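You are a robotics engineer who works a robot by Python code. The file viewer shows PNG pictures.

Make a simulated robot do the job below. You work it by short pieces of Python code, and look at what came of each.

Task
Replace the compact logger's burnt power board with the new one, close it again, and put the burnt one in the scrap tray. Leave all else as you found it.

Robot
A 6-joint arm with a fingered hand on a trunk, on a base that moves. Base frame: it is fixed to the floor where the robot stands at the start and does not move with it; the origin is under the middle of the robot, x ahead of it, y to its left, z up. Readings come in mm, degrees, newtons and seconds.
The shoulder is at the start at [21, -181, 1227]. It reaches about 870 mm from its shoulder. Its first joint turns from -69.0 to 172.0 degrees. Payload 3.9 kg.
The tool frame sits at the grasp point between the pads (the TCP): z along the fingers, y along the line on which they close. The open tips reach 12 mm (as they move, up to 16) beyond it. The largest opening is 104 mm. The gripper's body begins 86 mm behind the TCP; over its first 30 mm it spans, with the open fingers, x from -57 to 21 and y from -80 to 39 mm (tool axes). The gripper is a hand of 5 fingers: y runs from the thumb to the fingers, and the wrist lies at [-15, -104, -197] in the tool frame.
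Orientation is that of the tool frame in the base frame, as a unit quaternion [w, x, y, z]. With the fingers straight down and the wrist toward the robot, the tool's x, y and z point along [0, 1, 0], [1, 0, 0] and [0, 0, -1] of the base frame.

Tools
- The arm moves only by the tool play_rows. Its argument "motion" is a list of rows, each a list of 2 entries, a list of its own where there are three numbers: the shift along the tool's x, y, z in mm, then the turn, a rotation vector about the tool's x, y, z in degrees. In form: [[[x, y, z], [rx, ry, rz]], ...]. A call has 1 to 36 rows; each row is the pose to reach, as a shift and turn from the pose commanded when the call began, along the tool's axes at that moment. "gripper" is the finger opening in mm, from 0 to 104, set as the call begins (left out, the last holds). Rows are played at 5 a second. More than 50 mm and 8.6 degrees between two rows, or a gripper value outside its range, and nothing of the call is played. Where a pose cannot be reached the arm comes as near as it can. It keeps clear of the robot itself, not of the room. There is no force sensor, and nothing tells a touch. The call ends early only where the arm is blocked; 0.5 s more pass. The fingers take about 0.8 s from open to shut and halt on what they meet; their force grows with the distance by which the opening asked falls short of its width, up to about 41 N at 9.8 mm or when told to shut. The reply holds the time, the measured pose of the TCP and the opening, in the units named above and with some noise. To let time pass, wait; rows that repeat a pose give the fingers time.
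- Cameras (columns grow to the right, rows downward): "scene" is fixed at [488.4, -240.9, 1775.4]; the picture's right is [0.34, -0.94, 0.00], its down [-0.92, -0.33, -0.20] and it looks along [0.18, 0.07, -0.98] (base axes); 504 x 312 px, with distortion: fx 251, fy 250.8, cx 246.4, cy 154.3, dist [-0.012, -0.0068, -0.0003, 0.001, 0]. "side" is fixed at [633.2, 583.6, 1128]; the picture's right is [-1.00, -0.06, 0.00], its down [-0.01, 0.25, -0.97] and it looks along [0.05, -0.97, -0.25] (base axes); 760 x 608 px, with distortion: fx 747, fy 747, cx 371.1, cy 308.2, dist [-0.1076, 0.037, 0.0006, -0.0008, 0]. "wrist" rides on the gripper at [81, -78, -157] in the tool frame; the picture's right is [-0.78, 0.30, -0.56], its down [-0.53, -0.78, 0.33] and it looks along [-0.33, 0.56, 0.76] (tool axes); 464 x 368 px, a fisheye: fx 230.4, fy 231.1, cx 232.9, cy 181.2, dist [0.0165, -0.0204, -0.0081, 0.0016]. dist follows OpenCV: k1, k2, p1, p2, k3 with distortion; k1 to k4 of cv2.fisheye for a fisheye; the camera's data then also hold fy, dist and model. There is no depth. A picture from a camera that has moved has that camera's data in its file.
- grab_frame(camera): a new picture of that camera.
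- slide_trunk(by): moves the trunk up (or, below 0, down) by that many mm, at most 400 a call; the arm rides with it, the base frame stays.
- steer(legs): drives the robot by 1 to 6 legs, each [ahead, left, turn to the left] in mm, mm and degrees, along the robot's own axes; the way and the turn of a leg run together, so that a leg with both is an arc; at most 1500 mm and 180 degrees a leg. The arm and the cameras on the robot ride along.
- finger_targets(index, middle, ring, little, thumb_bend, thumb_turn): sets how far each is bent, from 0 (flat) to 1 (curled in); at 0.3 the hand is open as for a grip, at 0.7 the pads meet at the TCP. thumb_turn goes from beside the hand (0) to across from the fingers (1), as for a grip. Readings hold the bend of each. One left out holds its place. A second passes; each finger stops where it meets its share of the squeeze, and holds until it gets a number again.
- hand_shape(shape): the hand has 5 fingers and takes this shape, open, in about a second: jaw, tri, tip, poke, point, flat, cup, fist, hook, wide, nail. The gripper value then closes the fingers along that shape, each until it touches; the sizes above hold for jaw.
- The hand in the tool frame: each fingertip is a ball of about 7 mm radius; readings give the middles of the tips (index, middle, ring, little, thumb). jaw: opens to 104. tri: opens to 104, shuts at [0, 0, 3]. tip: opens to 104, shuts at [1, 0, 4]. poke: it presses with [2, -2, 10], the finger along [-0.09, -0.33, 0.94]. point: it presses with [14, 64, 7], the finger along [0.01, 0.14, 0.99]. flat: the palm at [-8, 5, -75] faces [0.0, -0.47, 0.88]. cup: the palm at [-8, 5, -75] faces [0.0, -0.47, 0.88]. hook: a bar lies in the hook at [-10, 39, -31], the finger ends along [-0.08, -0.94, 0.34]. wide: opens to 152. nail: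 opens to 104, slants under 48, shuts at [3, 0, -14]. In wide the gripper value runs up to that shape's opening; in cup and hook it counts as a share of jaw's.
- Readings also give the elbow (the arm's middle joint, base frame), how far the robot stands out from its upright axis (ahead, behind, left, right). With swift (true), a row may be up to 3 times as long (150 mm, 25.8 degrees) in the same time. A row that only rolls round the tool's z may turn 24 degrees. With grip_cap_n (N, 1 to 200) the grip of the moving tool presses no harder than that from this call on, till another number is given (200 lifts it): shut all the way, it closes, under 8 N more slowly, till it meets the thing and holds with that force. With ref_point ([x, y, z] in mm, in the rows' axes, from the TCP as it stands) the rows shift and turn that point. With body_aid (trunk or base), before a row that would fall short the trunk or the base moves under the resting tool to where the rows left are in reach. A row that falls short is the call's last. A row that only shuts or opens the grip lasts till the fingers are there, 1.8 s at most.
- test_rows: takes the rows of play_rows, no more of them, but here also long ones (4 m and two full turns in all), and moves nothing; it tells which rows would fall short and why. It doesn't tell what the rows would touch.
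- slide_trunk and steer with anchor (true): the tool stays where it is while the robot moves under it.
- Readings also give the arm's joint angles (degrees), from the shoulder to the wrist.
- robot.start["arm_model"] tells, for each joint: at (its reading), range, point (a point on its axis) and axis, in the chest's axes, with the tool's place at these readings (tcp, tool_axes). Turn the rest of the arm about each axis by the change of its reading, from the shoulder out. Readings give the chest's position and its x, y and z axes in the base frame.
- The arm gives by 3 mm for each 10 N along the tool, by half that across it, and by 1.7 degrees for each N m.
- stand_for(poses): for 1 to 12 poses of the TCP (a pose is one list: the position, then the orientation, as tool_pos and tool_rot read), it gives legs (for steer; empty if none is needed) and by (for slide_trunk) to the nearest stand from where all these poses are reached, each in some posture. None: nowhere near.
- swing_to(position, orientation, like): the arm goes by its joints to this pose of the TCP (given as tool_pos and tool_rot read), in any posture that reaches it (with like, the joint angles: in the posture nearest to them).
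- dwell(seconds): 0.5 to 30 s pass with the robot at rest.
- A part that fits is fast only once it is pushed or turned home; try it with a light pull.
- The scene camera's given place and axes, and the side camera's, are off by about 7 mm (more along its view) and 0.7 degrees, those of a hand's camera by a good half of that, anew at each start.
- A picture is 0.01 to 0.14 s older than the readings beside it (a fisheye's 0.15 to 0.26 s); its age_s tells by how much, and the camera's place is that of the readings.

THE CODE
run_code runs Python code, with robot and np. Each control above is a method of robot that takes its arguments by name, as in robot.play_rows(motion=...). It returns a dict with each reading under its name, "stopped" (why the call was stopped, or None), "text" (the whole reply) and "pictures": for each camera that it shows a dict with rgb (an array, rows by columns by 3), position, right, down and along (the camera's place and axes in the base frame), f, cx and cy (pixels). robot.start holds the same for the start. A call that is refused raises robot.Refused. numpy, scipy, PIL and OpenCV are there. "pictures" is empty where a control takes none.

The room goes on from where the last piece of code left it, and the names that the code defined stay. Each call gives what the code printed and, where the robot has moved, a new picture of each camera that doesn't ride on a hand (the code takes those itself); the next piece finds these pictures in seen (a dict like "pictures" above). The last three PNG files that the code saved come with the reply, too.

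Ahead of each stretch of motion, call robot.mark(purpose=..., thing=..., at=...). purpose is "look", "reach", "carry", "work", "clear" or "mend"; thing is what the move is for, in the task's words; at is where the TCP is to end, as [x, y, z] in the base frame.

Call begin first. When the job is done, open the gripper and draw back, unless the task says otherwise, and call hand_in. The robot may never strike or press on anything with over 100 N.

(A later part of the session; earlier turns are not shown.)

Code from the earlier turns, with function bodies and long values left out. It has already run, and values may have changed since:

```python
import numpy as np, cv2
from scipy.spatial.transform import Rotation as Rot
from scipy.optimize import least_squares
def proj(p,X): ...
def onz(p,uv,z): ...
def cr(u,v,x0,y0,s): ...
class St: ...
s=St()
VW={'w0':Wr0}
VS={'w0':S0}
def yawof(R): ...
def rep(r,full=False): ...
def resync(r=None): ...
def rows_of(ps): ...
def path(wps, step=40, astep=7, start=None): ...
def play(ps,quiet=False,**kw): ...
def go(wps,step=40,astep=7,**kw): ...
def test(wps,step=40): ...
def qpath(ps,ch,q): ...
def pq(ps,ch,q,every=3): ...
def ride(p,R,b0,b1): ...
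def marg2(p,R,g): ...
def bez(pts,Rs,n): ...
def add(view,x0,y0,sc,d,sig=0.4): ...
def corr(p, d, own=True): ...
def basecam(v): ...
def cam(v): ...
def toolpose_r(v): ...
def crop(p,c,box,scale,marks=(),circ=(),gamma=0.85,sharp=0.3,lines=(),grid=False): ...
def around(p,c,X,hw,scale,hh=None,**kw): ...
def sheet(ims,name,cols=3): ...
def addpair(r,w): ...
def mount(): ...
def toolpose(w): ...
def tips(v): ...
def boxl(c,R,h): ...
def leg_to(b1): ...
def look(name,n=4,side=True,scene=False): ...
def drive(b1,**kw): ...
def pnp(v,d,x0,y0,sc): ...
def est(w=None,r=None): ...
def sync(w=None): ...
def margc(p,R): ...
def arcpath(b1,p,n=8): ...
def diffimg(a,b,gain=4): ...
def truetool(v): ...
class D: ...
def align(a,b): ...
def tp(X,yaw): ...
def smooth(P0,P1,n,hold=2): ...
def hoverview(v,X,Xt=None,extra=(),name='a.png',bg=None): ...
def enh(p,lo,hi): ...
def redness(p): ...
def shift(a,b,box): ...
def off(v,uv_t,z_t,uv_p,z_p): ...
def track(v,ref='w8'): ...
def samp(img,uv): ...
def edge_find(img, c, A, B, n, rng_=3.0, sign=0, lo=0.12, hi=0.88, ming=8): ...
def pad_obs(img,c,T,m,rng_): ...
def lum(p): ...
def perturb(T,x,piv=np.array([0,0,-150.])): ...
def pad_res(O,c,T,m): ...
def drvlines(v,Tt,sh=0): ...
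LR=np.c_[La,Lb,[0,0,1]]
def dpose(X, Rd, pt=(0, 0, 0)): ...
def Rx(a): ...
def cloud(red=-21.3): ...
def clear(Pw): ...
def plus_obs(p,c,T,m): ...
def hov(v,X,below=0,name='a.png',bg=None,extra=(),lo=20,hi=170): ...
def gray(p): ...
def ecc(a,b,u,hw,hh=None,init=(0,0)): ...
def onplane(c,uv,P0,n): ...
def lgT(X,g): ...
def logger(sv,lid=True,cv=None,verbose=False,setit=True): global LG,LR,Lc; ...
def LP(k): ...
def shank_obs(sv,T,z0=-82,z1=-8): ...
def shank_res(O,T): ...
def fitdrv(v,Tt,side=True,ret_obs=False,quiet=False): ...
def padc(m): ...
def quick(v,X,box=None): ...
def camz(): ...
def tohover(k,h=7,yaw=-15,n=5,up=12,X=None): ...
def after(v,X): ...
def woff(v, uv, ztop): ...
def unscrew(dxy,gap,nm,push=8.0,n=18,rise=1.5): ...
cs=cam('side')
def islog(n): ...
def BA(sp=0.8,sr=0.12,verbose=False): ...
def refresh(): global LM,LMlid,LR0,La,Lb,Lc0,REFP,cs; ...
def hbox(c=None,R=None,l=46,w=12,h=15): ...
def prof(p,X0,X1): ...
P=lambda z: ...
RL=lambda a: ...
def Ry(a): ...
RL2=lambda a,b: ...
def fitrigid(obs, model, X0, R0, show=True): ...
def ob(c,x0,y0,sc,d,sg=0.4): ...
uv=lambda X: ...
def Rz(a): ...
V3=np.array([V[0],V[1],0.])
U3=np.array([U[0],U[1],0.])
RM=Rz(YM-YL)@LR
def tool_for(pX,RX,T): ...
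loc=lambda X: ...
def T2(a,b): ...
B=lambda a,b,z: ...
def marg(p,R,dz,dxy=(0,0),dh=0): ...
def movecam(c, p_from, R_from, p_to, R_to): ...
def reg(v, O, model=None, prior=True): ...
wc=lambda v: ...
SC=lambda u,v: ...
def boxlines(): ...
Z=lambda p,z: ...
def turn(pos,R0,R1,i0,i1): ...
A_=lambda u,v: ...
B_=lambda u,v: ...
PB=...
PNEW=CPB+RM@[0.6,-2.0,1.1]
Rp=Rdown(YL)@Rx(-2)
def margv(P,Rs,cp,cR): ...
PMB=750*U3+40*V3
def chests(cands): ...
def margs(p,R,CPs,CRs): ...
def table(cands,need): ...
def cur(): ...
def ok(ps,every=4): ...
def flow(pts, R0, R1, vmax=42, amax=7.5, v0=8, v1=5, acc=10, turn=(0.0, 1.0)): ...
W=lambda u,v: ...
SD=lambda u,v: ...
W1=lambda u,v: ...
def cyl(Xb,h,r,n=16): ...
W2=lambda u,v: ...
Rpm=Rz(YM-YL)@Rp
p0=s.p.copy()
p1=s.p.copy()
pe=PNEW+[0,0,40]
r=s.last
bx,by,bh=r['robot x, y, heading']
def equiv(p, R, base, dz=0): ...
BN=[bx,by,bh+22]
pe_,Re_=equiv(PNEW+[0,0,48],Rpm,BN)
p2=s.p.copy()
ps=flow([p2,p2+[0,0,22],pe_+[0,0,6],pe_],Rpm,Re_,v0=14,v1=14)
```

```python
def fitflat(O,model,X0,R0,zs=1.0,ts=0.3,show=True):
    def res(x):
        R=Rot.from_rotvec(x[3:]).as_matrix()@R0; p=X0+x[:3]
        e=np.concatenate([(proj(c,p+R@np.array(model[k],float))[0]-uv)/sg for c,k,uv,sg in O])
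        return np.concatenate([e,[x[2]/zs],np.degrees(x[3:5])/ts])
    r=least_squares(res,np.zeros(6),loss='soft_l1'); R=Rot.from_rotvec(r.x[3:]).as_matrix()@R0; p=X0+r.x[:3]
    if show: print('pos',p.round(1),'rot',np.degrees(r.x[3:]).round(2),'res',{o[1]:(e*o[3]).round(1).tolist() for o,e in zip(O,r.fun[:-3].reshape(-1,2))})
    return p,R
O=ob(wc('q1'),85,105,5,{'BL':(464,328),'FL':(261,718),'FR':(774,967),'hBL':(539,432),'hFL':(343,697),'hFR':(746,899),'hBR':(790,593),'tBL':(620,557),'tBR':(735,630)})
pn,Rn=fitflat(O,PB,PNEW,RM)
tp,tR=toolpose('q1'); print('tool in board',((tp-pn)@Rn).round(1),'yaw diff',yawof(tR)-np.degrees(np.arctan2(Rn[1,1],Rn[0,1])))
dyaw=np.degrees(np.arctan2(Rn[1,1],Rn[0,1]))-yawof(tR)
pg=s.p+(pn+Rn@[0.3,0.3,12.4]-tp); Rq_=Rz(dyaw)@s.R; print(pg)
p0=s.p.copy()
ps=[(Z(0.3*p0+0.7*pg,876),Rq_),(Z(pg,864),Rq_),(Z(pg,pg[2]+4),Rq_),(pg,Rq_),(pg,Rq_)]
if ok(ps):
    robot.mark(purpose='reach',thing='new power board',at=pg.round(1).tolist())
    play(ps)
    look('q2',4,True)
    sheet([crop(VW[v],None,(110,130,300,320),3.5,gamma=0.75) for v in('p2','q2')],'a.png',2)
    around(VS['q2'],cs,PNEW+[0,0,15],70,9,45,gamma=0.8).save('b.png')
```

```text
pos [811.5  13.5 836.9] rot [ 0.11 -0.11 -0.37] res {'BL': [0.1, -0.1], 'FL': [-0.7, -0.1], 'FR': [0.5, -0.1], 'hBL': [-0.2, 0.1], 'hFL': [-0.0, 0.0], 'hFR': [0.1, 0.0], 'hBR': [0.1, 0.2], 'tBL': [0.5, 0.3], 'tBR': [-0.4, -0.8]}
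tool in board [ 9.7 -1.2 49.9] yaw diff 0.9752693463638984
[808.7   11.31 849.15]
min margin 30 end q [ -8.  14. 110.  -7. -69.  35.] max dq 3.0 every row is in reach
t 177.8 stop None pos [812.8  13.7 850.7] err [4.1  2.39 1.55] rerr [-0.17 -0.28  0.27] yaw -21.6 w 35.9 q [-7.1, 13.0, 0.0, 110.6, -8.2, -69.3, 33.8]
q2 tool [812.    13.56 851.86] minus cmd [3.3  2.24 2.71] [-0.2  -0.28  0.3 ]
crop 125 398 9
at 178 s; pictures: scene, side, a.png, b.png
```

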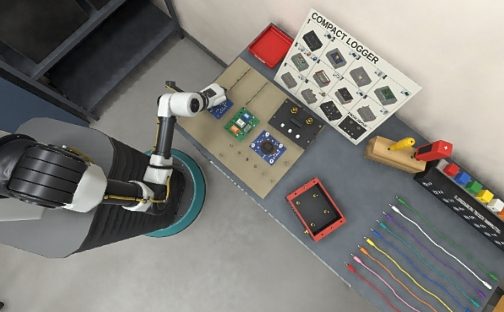

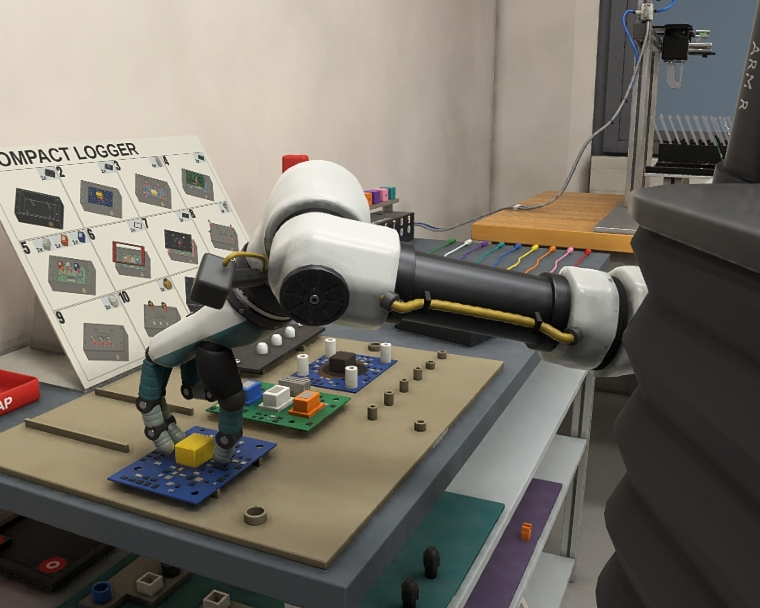

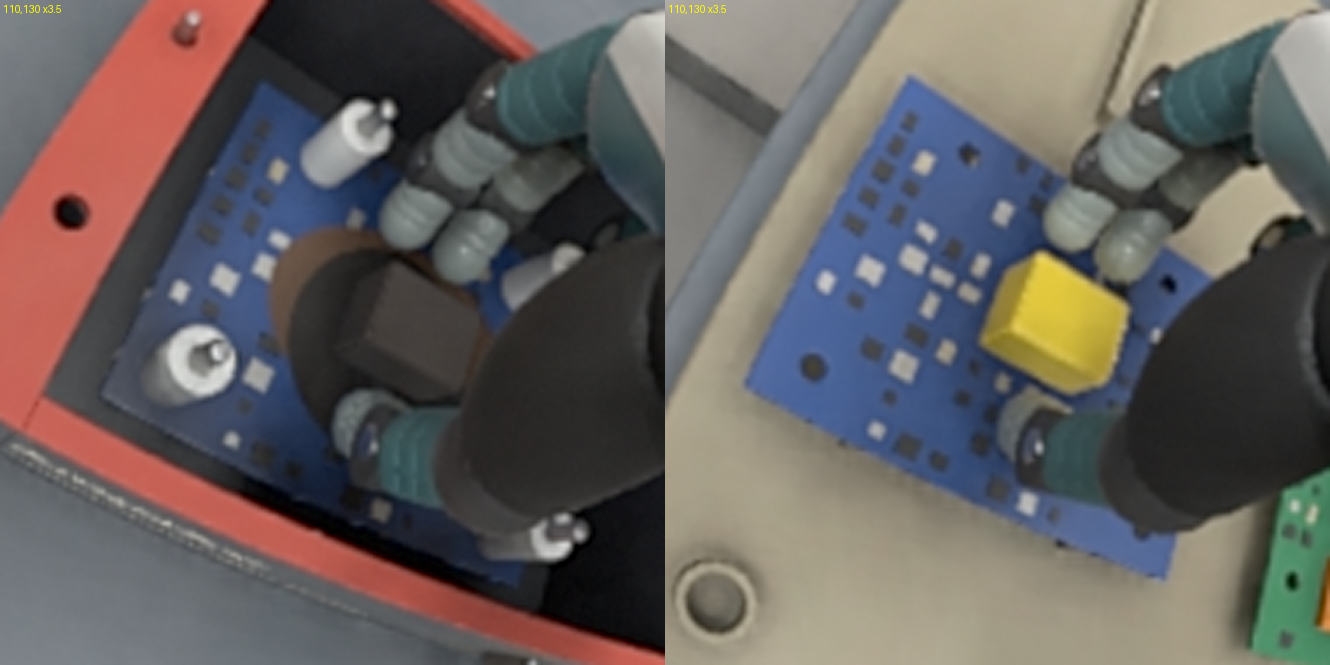

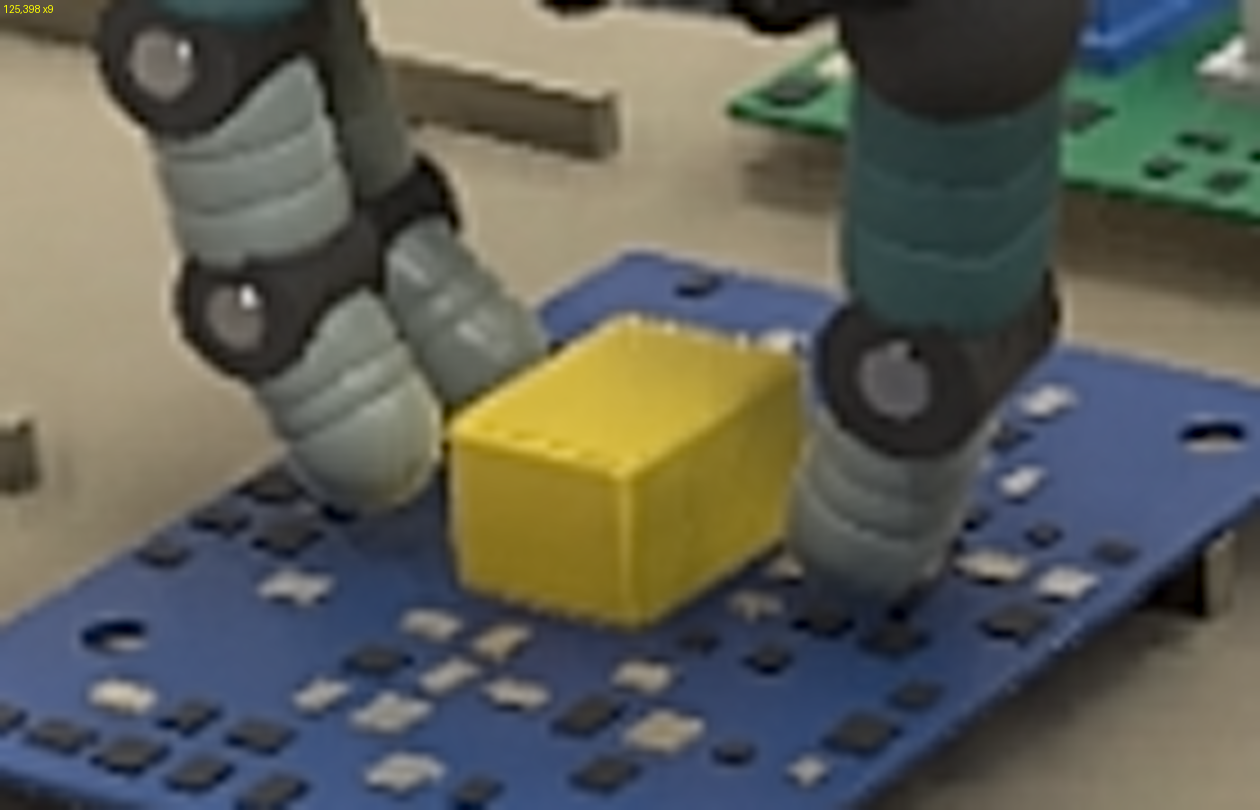

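```python
def intool(v,p,R):
    tp,tR=toolpose(v); return (p-tp)@tR, tR.T@R
O=ob(wc('q2'),110,130,3.5,{'BL':(243,75),'FL':(80,384),'FR':(500,581),'hBL':(305,153),'hFL':(149,367),'hBR':(504,283),'tBL':(374,250),'tBR':(466,310)})
pn,Rn=fitflat(O,PB,pn,Rn,zs=3)
tp,tR=toolpose('q2'); print('tool in board',((tp-pn)@Rn).round(1),'yaw diff',yawof(tR)-np.degrees(np.arctan2(Rn[1,1],Rn[0,1])))
O=ob(wc('p3'),110,130,3.5,{'BL':(262,68),'FL':(97,385),'FR':(518,581),'tBL':(390,255),'tFL':(357,330)})
pb,Rb=fitflat(O,PB,B(0.6,0,833),LR,zs=3)
tp3,tR3=toolpose('p3'); print('tool in board',((tp3-pb)@Rb).round(1),'yaw diff',yawof(tR3)-np.degrees(np.arctan2(Rb[1,1],Rb[0,1])))
T=tips('q2'); print(((T[[0,1,4]]-pn)@Rn).round(1))
around(VS['q2'],cs,PNEW+[0,0,15],70,9,45,gamma=0.8,circ=[(t,7) for t in T[[0,1,4]]],lines=[[pn+Rn@np.array(PB[k]) for k in('tBL','tFL','tFR','tBR','tBL')],[pn+Rn@np.array(PB[k]) for k in('BL','FL','FR','BR','BL')]]).save('b.png')
```

```text
pos [812.7  14.5 834.4] rot [-0.05 -0.09  0.33] res {'BL': [0.5, -0.5], 'FL': [-0.5, 0.1], 'FR': [0.5, -0.2], 'hBL': [-0.2, 0.7], 'hFL': [0.0, -0.0], 'hBR': [-0.2, 0.5], 'tBL': [0.5, 0.3], 'tBR': [-0.5, -1.3]}
tool in board [-1.1 -0.3 17.4] yaw diff -0.25165404390299173
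pos [ 551.2 -472.6  829.4] rot [-0.14 -0.04  0.08] res {'BL': [-0.3, 1.3], 'FL': [-0.5, 0.1], 'FR': [-0.5, -0.0], 'tBL': [1.1, -0.9], 'tFL': [2.4, -0.1]}
tool in board [ 2.1 -1.1 15. ] yaw diff -0.05450736702790948
[[  6.8  24.6  14.4]
 [ -9.9  25.5  14.4]
 [ -1.1 -27.2  13. ]]
crop 125 398 9
at 178 s; pictures: b.png
```

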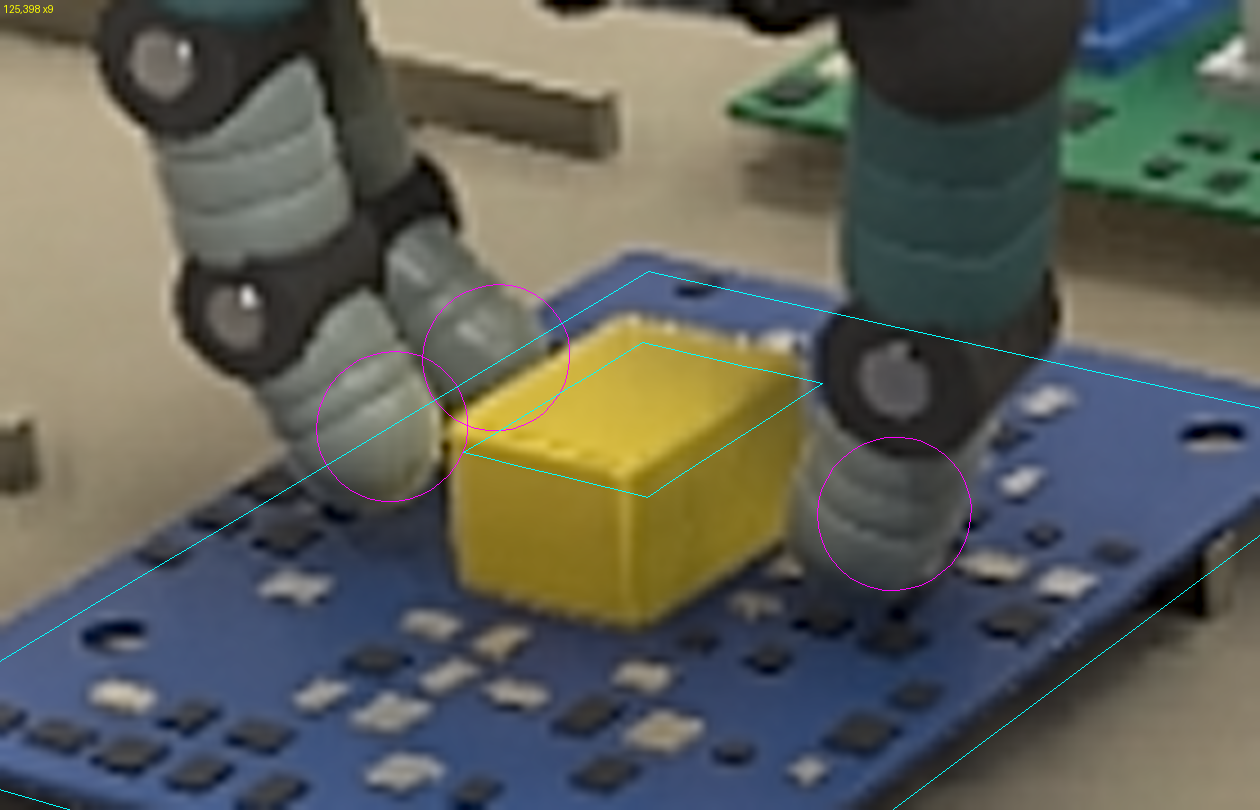

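```python
for k in PB: PB[k]=[PB[k][0]*0.99,PB[k][1]*0.99,PB[k][2]]
pg=s.p+Rn@[1.3,0,-1.8]
play([(pg,Rq_)])
play([(pg,Rq_)]*5,gripper=15,grip_cap_n=10)
print(s.last['fingertips'])
look('q3',3,True)
robot.mark(purpose='carry',thing='new power board',at=Z(pg,915).round(1).tolist())
ps=[(pg+[0,0,d],Rq_) for d in (3,9,20,35,52,66)]
if ok(ps): play(ps+[ps[-1]])
print(s.last['fingertips'])
look('q4',4,True)
sheet([crop(VW[v],None,(110,130,300,320),3.5,gamma=0.75) for v in('q3','q4')],'a.png',2)
around(VS['q4'],cs,PNEW+[0,0,70],100,6,55,gamma=0.8).save('b.png')
```

```text
t 178.5 stop None pos [812.8  14.5 850.8] err [3.62 1.97 3.45] rerr [ 0.02 -0.15  0.27] yaw -21.6 w 38.1 q [-6.9, 12.9, 0.0, 110.3, -8.1, -69.3, 33.7]
t 180.3 stop None pos [811.2  11.7 849.8] err [ 2.02 -0.83  2.45] rerr [-0.17 -0.28  0.27] yaw -21.6 w 21.7 q [-7.1, 12.9, 0.0, 110.3, -8.3, -69.0, 33.8]
[[8.0, 15.9, 3.5], [-8.1, 16.4, 2.5], [-25.2, -6.7, -64.0], [-35.7, -6.7, -69.7], [-0.3, -16.1, 2.2]]
q3 tool [812.63  14.11 850.84] minus cmd [3.45 1.58 3.49] [-0.22 -0.35  0.23]
min margin 24 end q [ -5.  17. 120.  -4. -81.  34.] max dq 3.0 every row is in reach
t 181.9 stop None pos [811.3  15.8 913.9] err [2.12 3.27 0.55] rerr [-0.17 -0.28  0.27] yaw -21.6 w 20.8 q [-4.4, 15.3, 0.0, 120.0, -5.5, -81.3, 32.8]
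[[8.0, 15.9, 3.5], [-8.8, 16.0, 3.5], [-25.0, -4.1, -64.7], [-37.1, -4.9, -70.8], [0.3, -17.2, 2.2]]
q4 tool [812.19  14.91 913.05] minus cmd [ 3.02  2.39 -0.31] [-0.12 -0.21  0.26]
crop 90 327 6
at 182 s; pictures: scene, side, a.png, b.png
```

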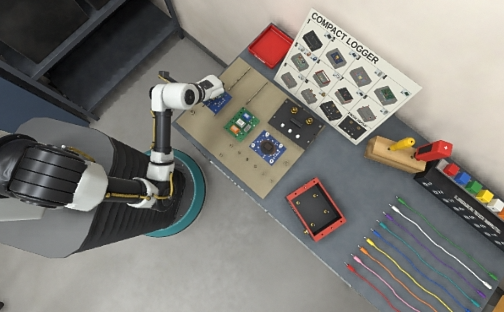

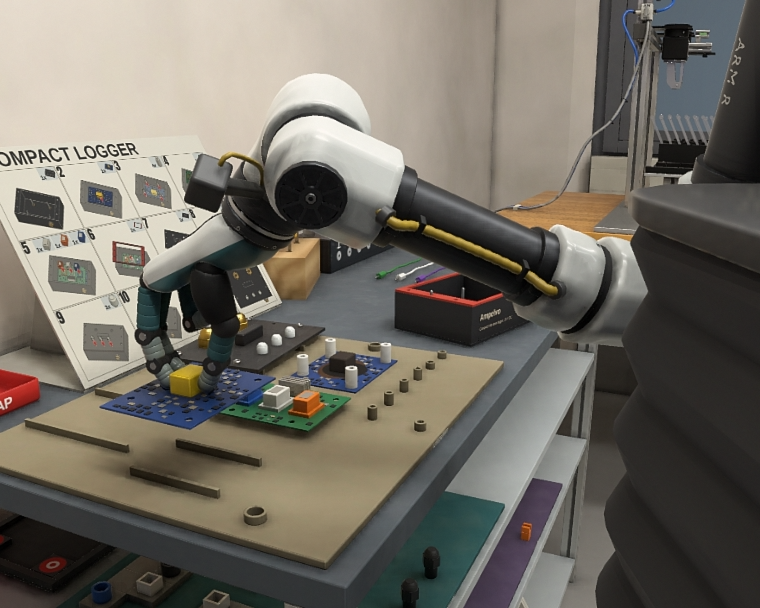

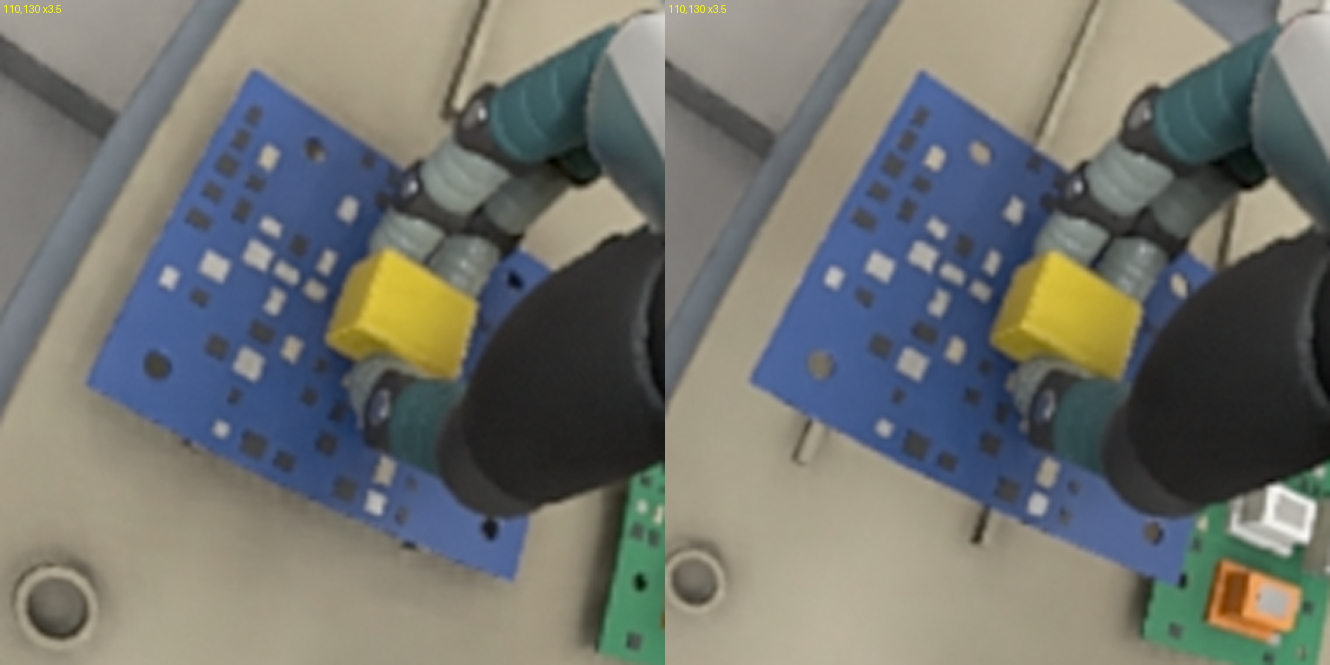

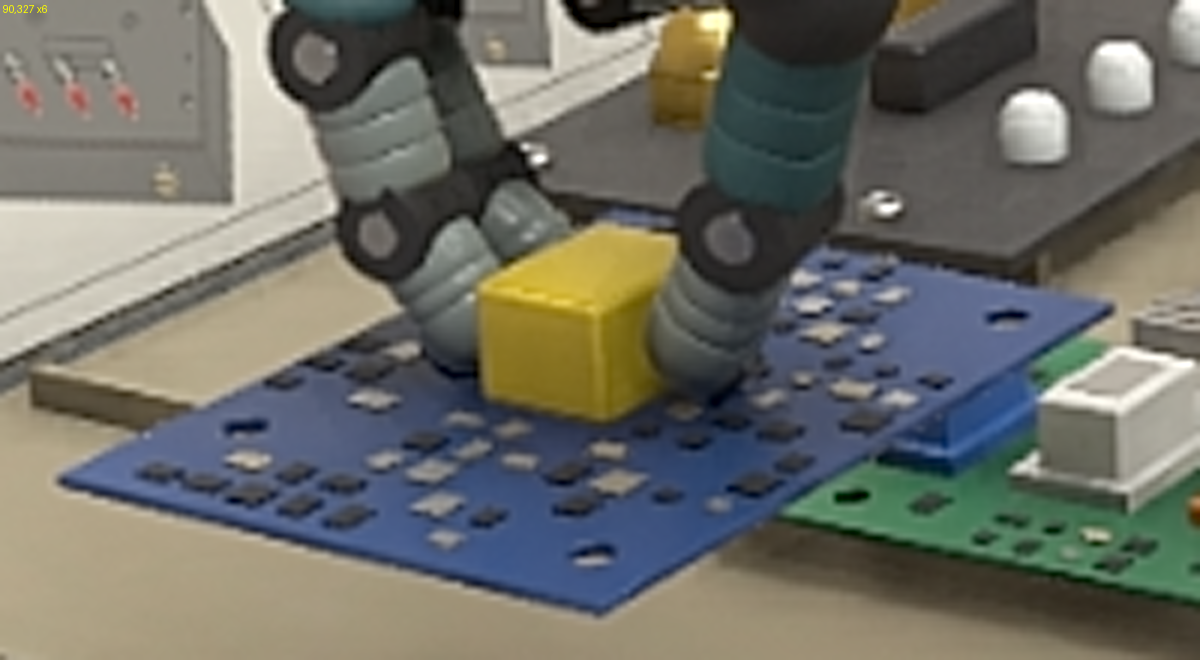

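```python
b3=240*U3+330*V3; B3=[b3[0],b3[1],-16.4]; print(B3)
robot.mark(purpose='carry',thing='new power board',at=B(0.6,0,845).round(1).tolist())
drive(B3)
print(s.last['trunk travel left (down, up)'])
up=min(40,s.last['trunk travel left (down, up)'][1]-3)
r=robot.slide_trunk(by=up); s.p=s.p+[0,0,up]; rep(r); print(r['chest position'],r['robot x, y, heading'],r['fingertips'])
w=look('q5',2,False)
pe_,Re_=est(w); print('offset',pe_-s.p, np.degrees(Rot.from_matrix(Re_@s.R.T).as_rotvec()))
crop(VW['q5'],None,(60,60,340,340),3.5,gamma=0.75).save('a.png')
```

```text
[np.float64(345.06), np.float64(217.76999999999998), -16.4]
leg [-18.5, -91.4, -22.4]
t 184.0 stop None pos [ 641.3 -218.3  913.4] err [3.16 2.27 0.05] rerr [-0.15 -0.21  0.37] yaw -44.2 w 20.4 q [-4.3, 15.2, 0.0, 119.8, -5.6, -81.3, 32.6]
[347.9, 219.5, -16.7] [317.0, 223.7, 1309.9] None
[-412.0, 45.0]
t 185.2 stop None pos [ 640.7 -216.4  952.6] err [ 2.56  4.17 -0.75] rerr [-0.15 -0.21  0.37] yaw -44.2 w 20.4 q [-4.3, 15.0, 0.0, 119.5, -5.6, -81.3, 32.5]
[316.8, 224.6, 1348.2] [347.9, 219.6, -16.7] [[8.0, 15.9, 3.5], [-8.8, 16.0, 3.5], [-25.0, -4.1, -64.7], [-37.1, -4.9, -70.8], [0.3, -17.2, 2.2]]
q5 tool [ 641.6  -216.68  952.02] minus cmd [ 3.46  3.89 -1.34] [-0.13 -0.02  0.4 ]
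offset [ 3.01  4.03 -1.04] [-0.14 -0.12  0.39]
at 185 s; pictures: scene, side, a.png
```

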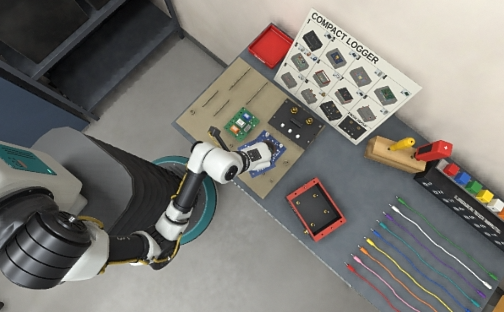

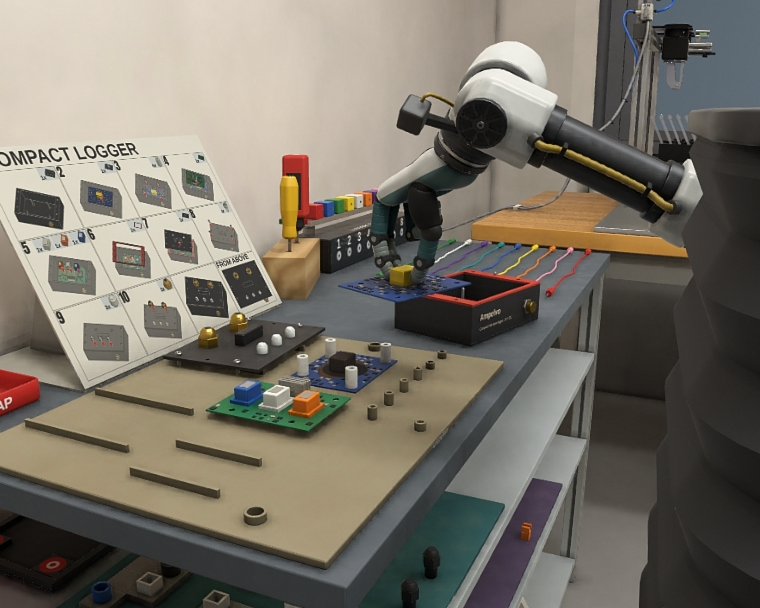

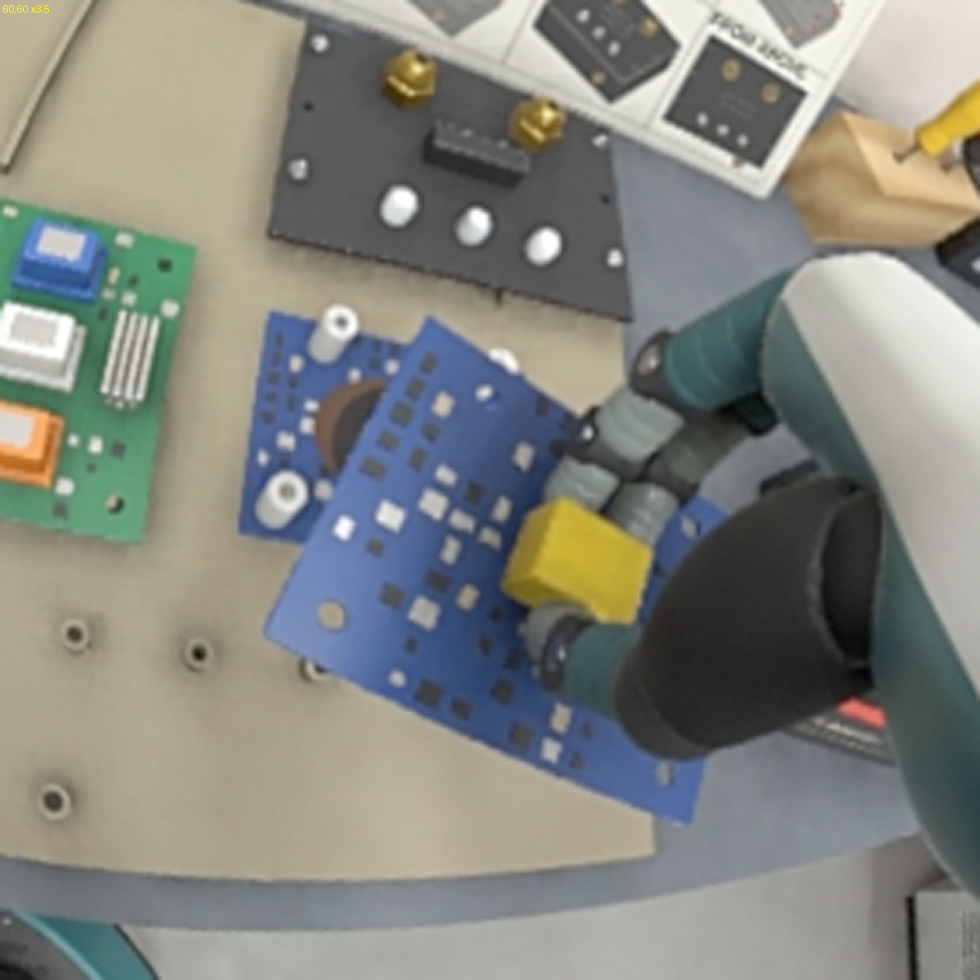

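```python
s.p=s.p+[3,4,0]; s.R=Rz(0.39)@s.R
pe=B(0.6,0,882.5); p0=s.p.copy()
ps=flow([p0,p0+[-25,-60,0],pe+[10,30,65],pe+[0,0,45],pe],s.R,Rp,v1=6)
print([(loc(p)[:2].tolist(),round(p[2])) for p,R in ps[-6:]])
if ok(ps+[(B(0.6,0,843),Rp)]):
    play(ps+[ps[-1]]*2)
    look('q6',5,True)
    crop(VW['q6'],None,(85,105,325,335),5,gamma=0.65).save('a.png')
    crop(VS['q6'],cs,(390,240,550,330),8,gamma=0.7).save('b.png')
```

```text
[([78.1, -27.3], 941), ([45.6, -15.9], 933), ([20.7, -7.1], 921), ([5.8, -1.8], 906), ([1.1, -0.2], 891), ([0.6, 0.0], 882)]
min margin 25 end q [ -4.  48.  73.  42. -36.  13.] max dq 11.0 every row is in reach
t 188.7 stop None pos [ 551.6 -472.2  882.8] err [-0.16 -1.39  0.3 ] rerr [-0.12 -0.1  -0.21] yaw -38.2 w 20.2 q [-10.7, 55.5, 0.0, 81.8, 41.6, -37.4, 23.6]
q6 tool [ 550.09 -472.49  883.49] minus cmd [-1.67 -1.68  0.99] [-0.2  -0.17 -0.14]
at 189 s; pictures: scene, side, a.png, b.png
```

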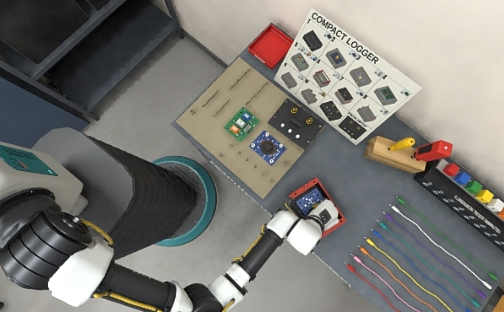

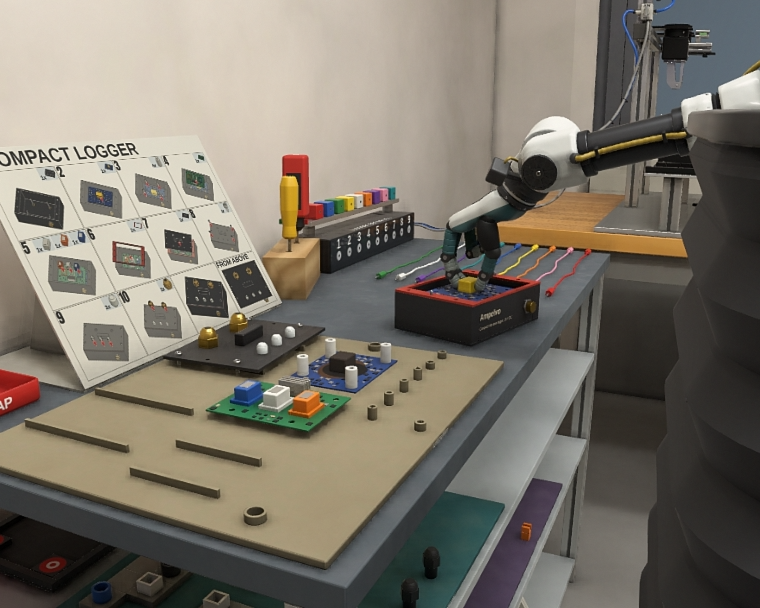

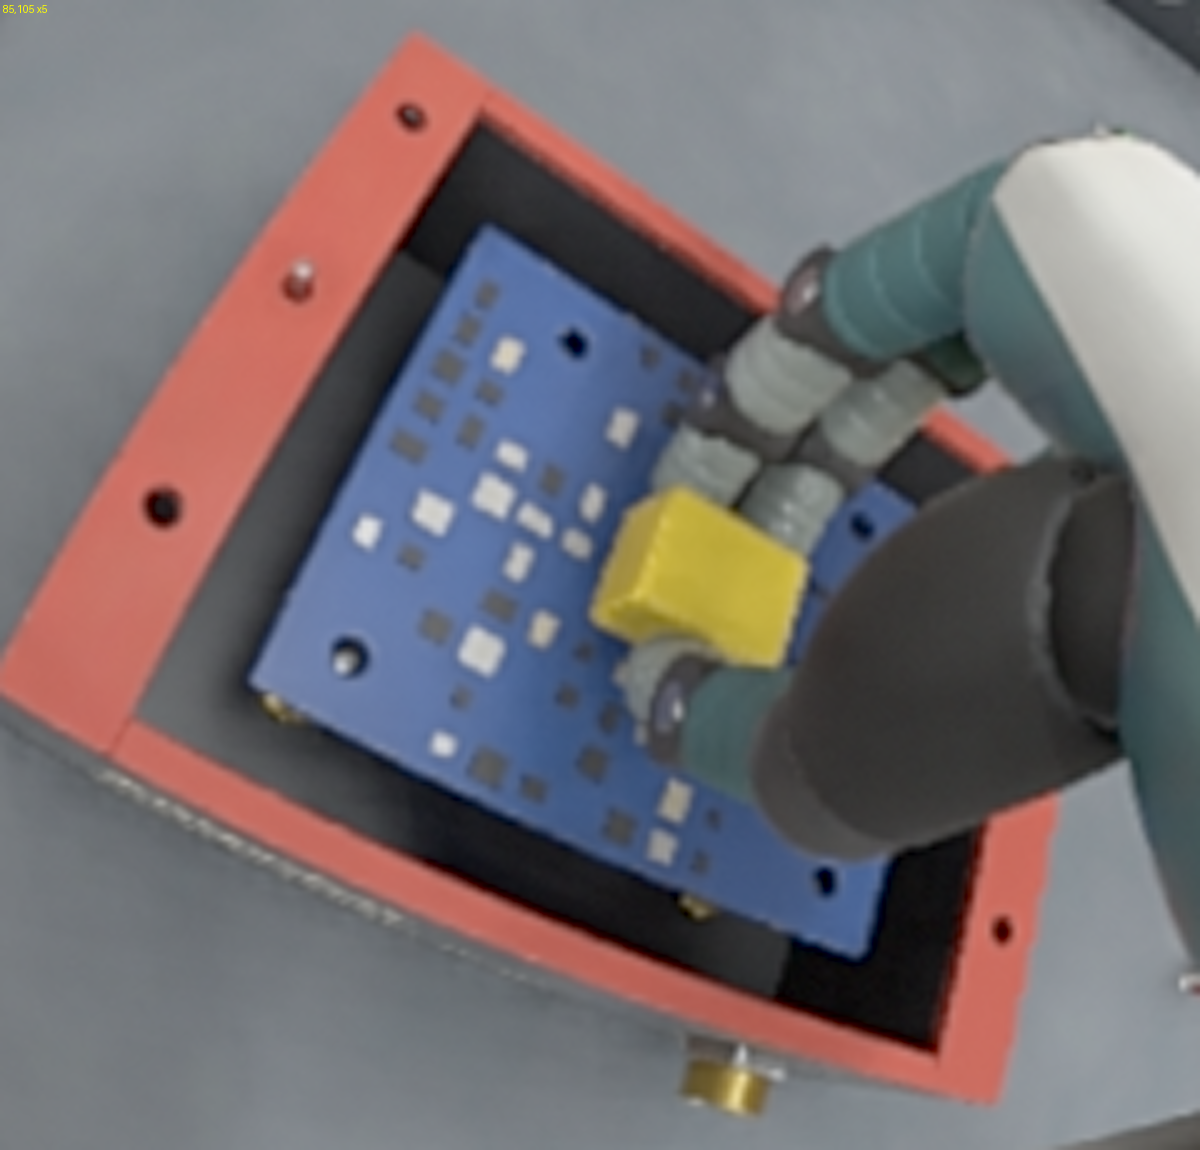

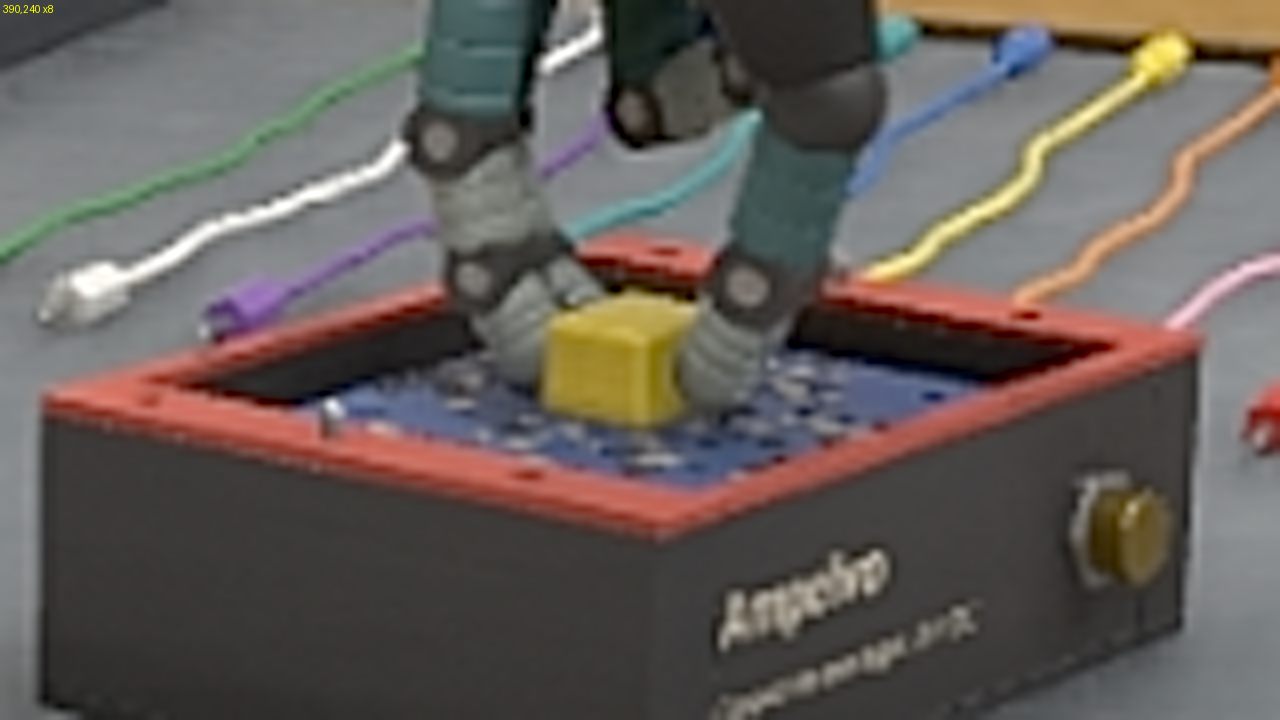

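```python
def blob(v,u0,r=5,dark=True,ch=None):
    f=VW[v]['f32'] if isinstance(v,str) else v['f32']; g=f.mean(2) if ch is None else f[...,ch]; u=np.array(u0,float)
    for it in range(4):
        x,y=int(round(u[0])),int(round(u[1])); R=int(r)+2; yy,xx=np.mgrid[y-R:y+R+1,x-R:x+R+1]; d=np.hypot(xx-u[0],yy-u[1]); P=g[y-R:y+R+1,x-R:x+R+1]
        bg=np.median(P[(d>r-0.5)&(d<r+1.5)]); w=(bg-P) if dark else (P-bg); w=np.where(d<=r,w,0); w=np.clip(w/ max(w.max(),1e-6),0.25,0.7)-0.25
        u=np.array([(w*xx).sum(),(w*yy).sum()])/w.sum()
    return u
def obb(v,c,x0,y0,sc,d,r=5,sg=0.2,ch=None):
    return [(c,k,blob(v,cr(u,vv,x0,y0,sc),r,True,ch),sg) for k,(u,vv) in d.items()]
cw=wc('q6')
c=reg('q6',ob(cw,85,105,5,{'oBL':(416,30),'oFR':(997,1106),'iBL':(482,115),'iFL':(135,717),'iFR':(938,1053),'pL':(302,272)},0.6)+obb('q6',cw,85,105,5,{'hBL':(411,116),'hFL':(163,508),'hFR':(1002,930)},5.5,0.25,0))
Oh=obb('q6',c,85,105,5,{'hBL':(574,342),'hBR':(862,525),'hFR':(825,881)},4.5,0.25,2)+ob(c,85,105,5,{'hFL':(349,657),'BL':(486,222),'FL':(248,684),'FR':(864,961),'tBL':(675,484),'tBR':(811,563)})
Os=ob(cs,390,240,8,{'tBL':(545,322),'tFL':(643,338)},0.3)
pq6,Rq6=fitflat(Oh+Os,PB,B(0.6,0,870),LR,zs=2,ts=1.0)
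print(loc(pq6),pq6[2])
STUD={'hFL':(46.7,-34.1),'hFR':(-45.5,-33.9),'hBL':(34.8,33.9),'hBR':(-33.6,34.0)}
for zz in (pq6[2],870.5):
    print(zz,{o[1]:(loc(onz(c,o[2],zz)[0])[:2]-STUD[o[1]]).round(1).tolist() for o in Oh if o[1] in STUD})
print('stud tip seen',loc(onz(c,cr(343,660,85,105,5),864.5)[0]))
crop(VW['q6'],c,(135,216,175,256),20,gamma=0.8,marks=[B(46.7,-34.1,864.5),B(46.7,-34.1,870.5)]).save('a.png')
```

```text
q6 box seen off by [-2.91 -0.58  1.27] [ 0.05 -0.12  0.1 ] res {'oBL': [-0.7, -0.1], 'oFR': [0.3, 0.2], 'iBL': [-0.3, -0.1], 'iFL': [0.5, -1.3], 'iFR': [-0.1, -0.5], 'pL': [0.3, 0.7], 'hBL': [0.1, 0.0], 'hFL': [-0.1, 0.0], 'hFR': [0.0, 0.1]}
 tool in box [ 0.5  1.6 -1. ] z 882.2 true-cmd [ 1.23 -1.1  -0.29] [-0.25 -0.05 -0.24]
pos [ 552.5 -470.6  870.5] rot [-0.61 -0.65  0.51] res {'hBL': [-0.3, -0.0], 'hBR': [0.1, 0.1], 'hFR': [0.1, 0.1], 'hFL': [0.3, -0.1], 'BL': [-0.0, 0.5], 'FL': [-0.1, -0.1], 'FR': [-0.7, -0.7], 'tBL': [0.1, -0.4], 'tBR': [-0.6, -0.1], 'tFL': [0.0, 0.0]}
[  1.2   0.5 -12.7] 870.5318446269706
870.5318446269706 {'hBL': [0.4, 0.4], 'hBR': [0.8, 0.8], 'hFR': [0.9, 0.7], 'hFL': [0.4, -0.1]}
870.5 {'hBL': [0.4, 0.5], 'hBR': [0.8, 0.9], 'hFR': [0.9, 0.7], 'hFL': [0.4, -0.1]}
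stud tip seen [ 46.6 -33.4 -18.7]
at 189 s; pictures: a.png
```

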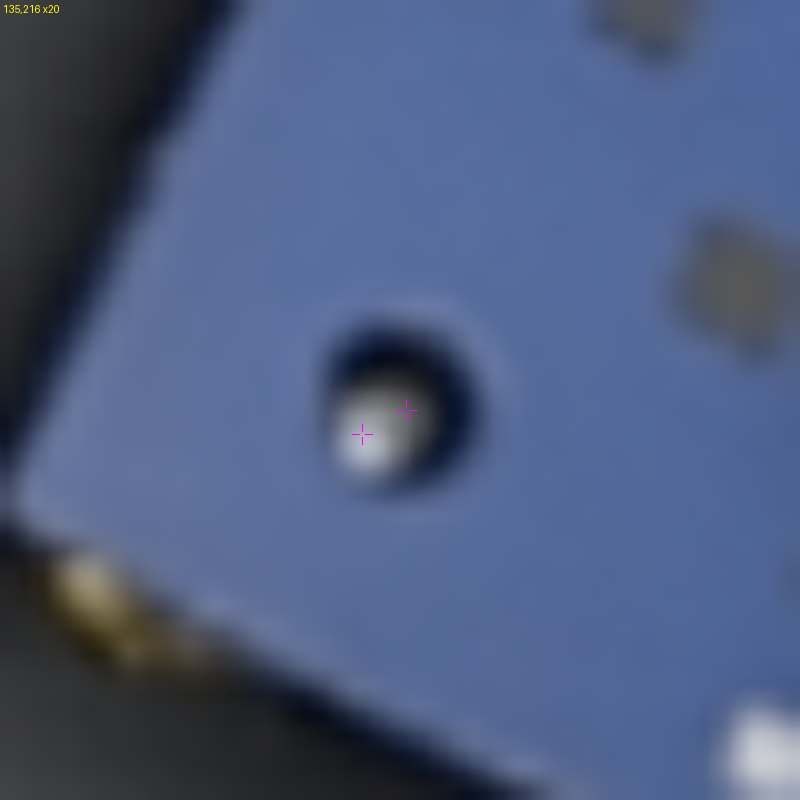

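```python
pg=s.p+LR@[-0.5,-0.4,0]; Rp2=Rz(-0.35)@s.R
robot.mark(purpose='carry',thing='new power board',at=Z(pg,873).round(1).tolist())
play([(pg-[0,0,d],Rp2) for d in (2,4.5,7,9.5,9.5,9.5)])
look('q7',4,True)
sheet([crop(VW[v],None,(110,130,300,320),3.5,gamma=0.7) for v in('q6','q7')],'a.png',2)
crop(VS['q7'],cs,(390,240,550,330),8,gamma=0.7).save('b.png')
```

```text
t 190.1 stop None pos [ 551.  -471.1  874.1] err [-0.14 -0.14  1.1 ] rerr [-0.12 -0.1   0.14] yaw -38.2 w 20.2 q [-9.7, 53.9, 0.0, 80.4, 41.2, -37.1, 22.0]
q7 tool [ 550.4  -471.46  874.19] minus cmd [-0.74 -0.5   1.19] [-0.15 -0.14  0.25]
at 190 s; pictures: scene, side, a.png, b.png
```

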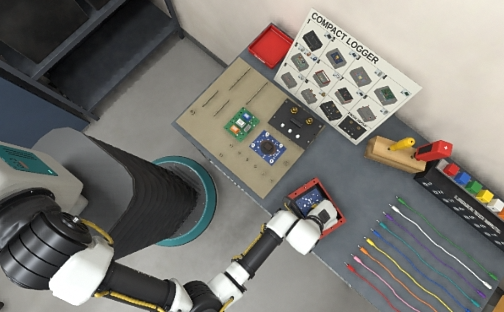

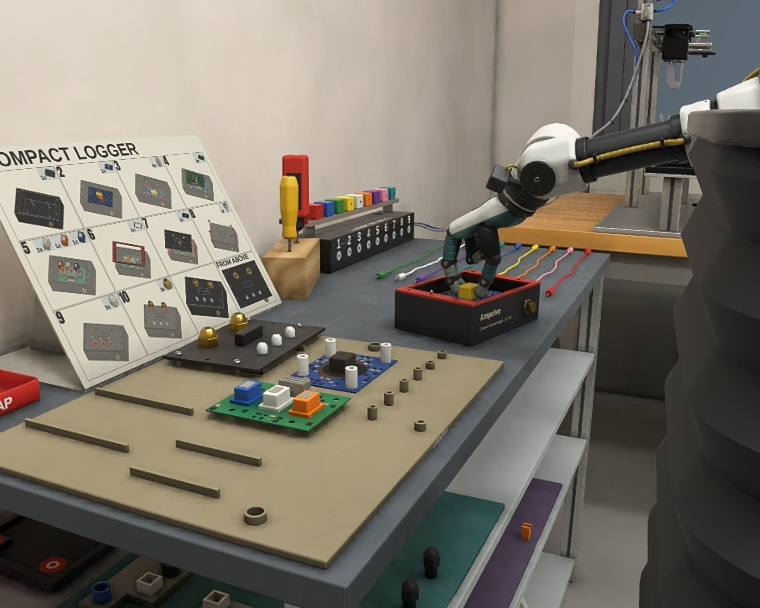

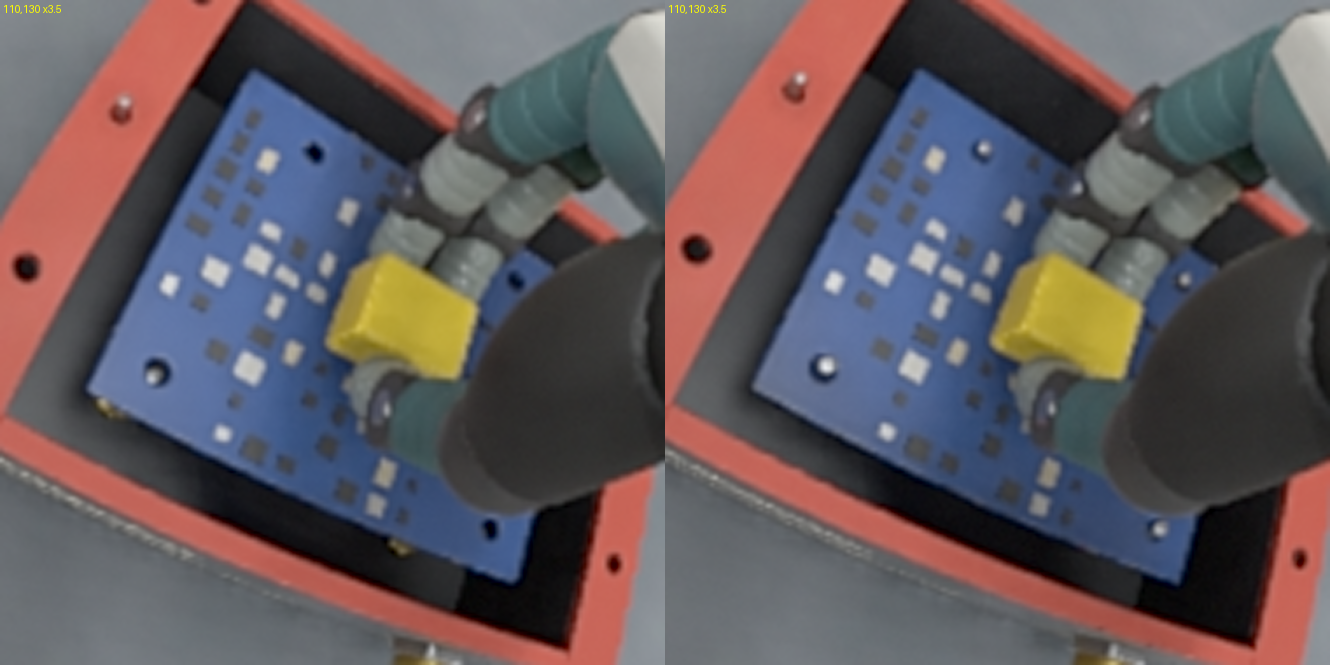

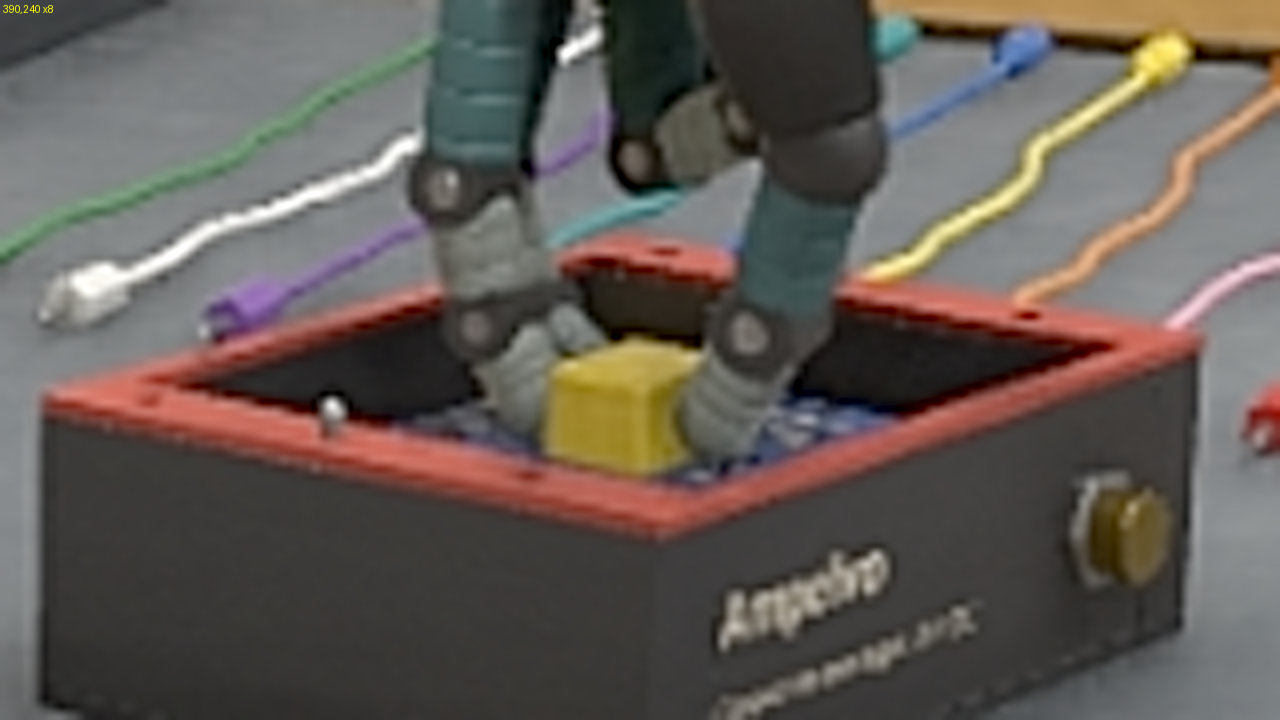

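```python
robot.mark(purpose='work',thing='new power board',at=Z(pg,845).round(1).tolist())
play([(Z(pg,z),Rp2) for z in (867,860,853,848,844.5,842,840,840,840)])
print(s.last['fingertips'])
look('q8',4,True)
sheet([crop(VW[v],None,(85,105,325,335),2.8,gamma=0.7) for v in('p3','q8')],'a.png',2)
```

```text
t 192.0 stop None pos [ 550.9 -473.6  844.1] err [-0.24 -2.64  4.1 ] rerr [-0.22 -0.15  0.25] yaw -38.0 w 19.7 q [-5.1, 48.8, 0.0, 73.9, 41.1, -36.0, 15.0]
[[8.0, 15.9, 3.5], [-8.8, 16.0, 3.5], [-25.0, -4.1, -64.7], [-37.1, -4.9, -70.8], [0.4, -17.2, 3.2]]
q8 tool [ 551.49 -472.31  844.91] minus cmd [ 0.35 -1.35  4.91] [-0.13 -0.1   0.21]
at 192 s; pictures: scene, side, a.png
```

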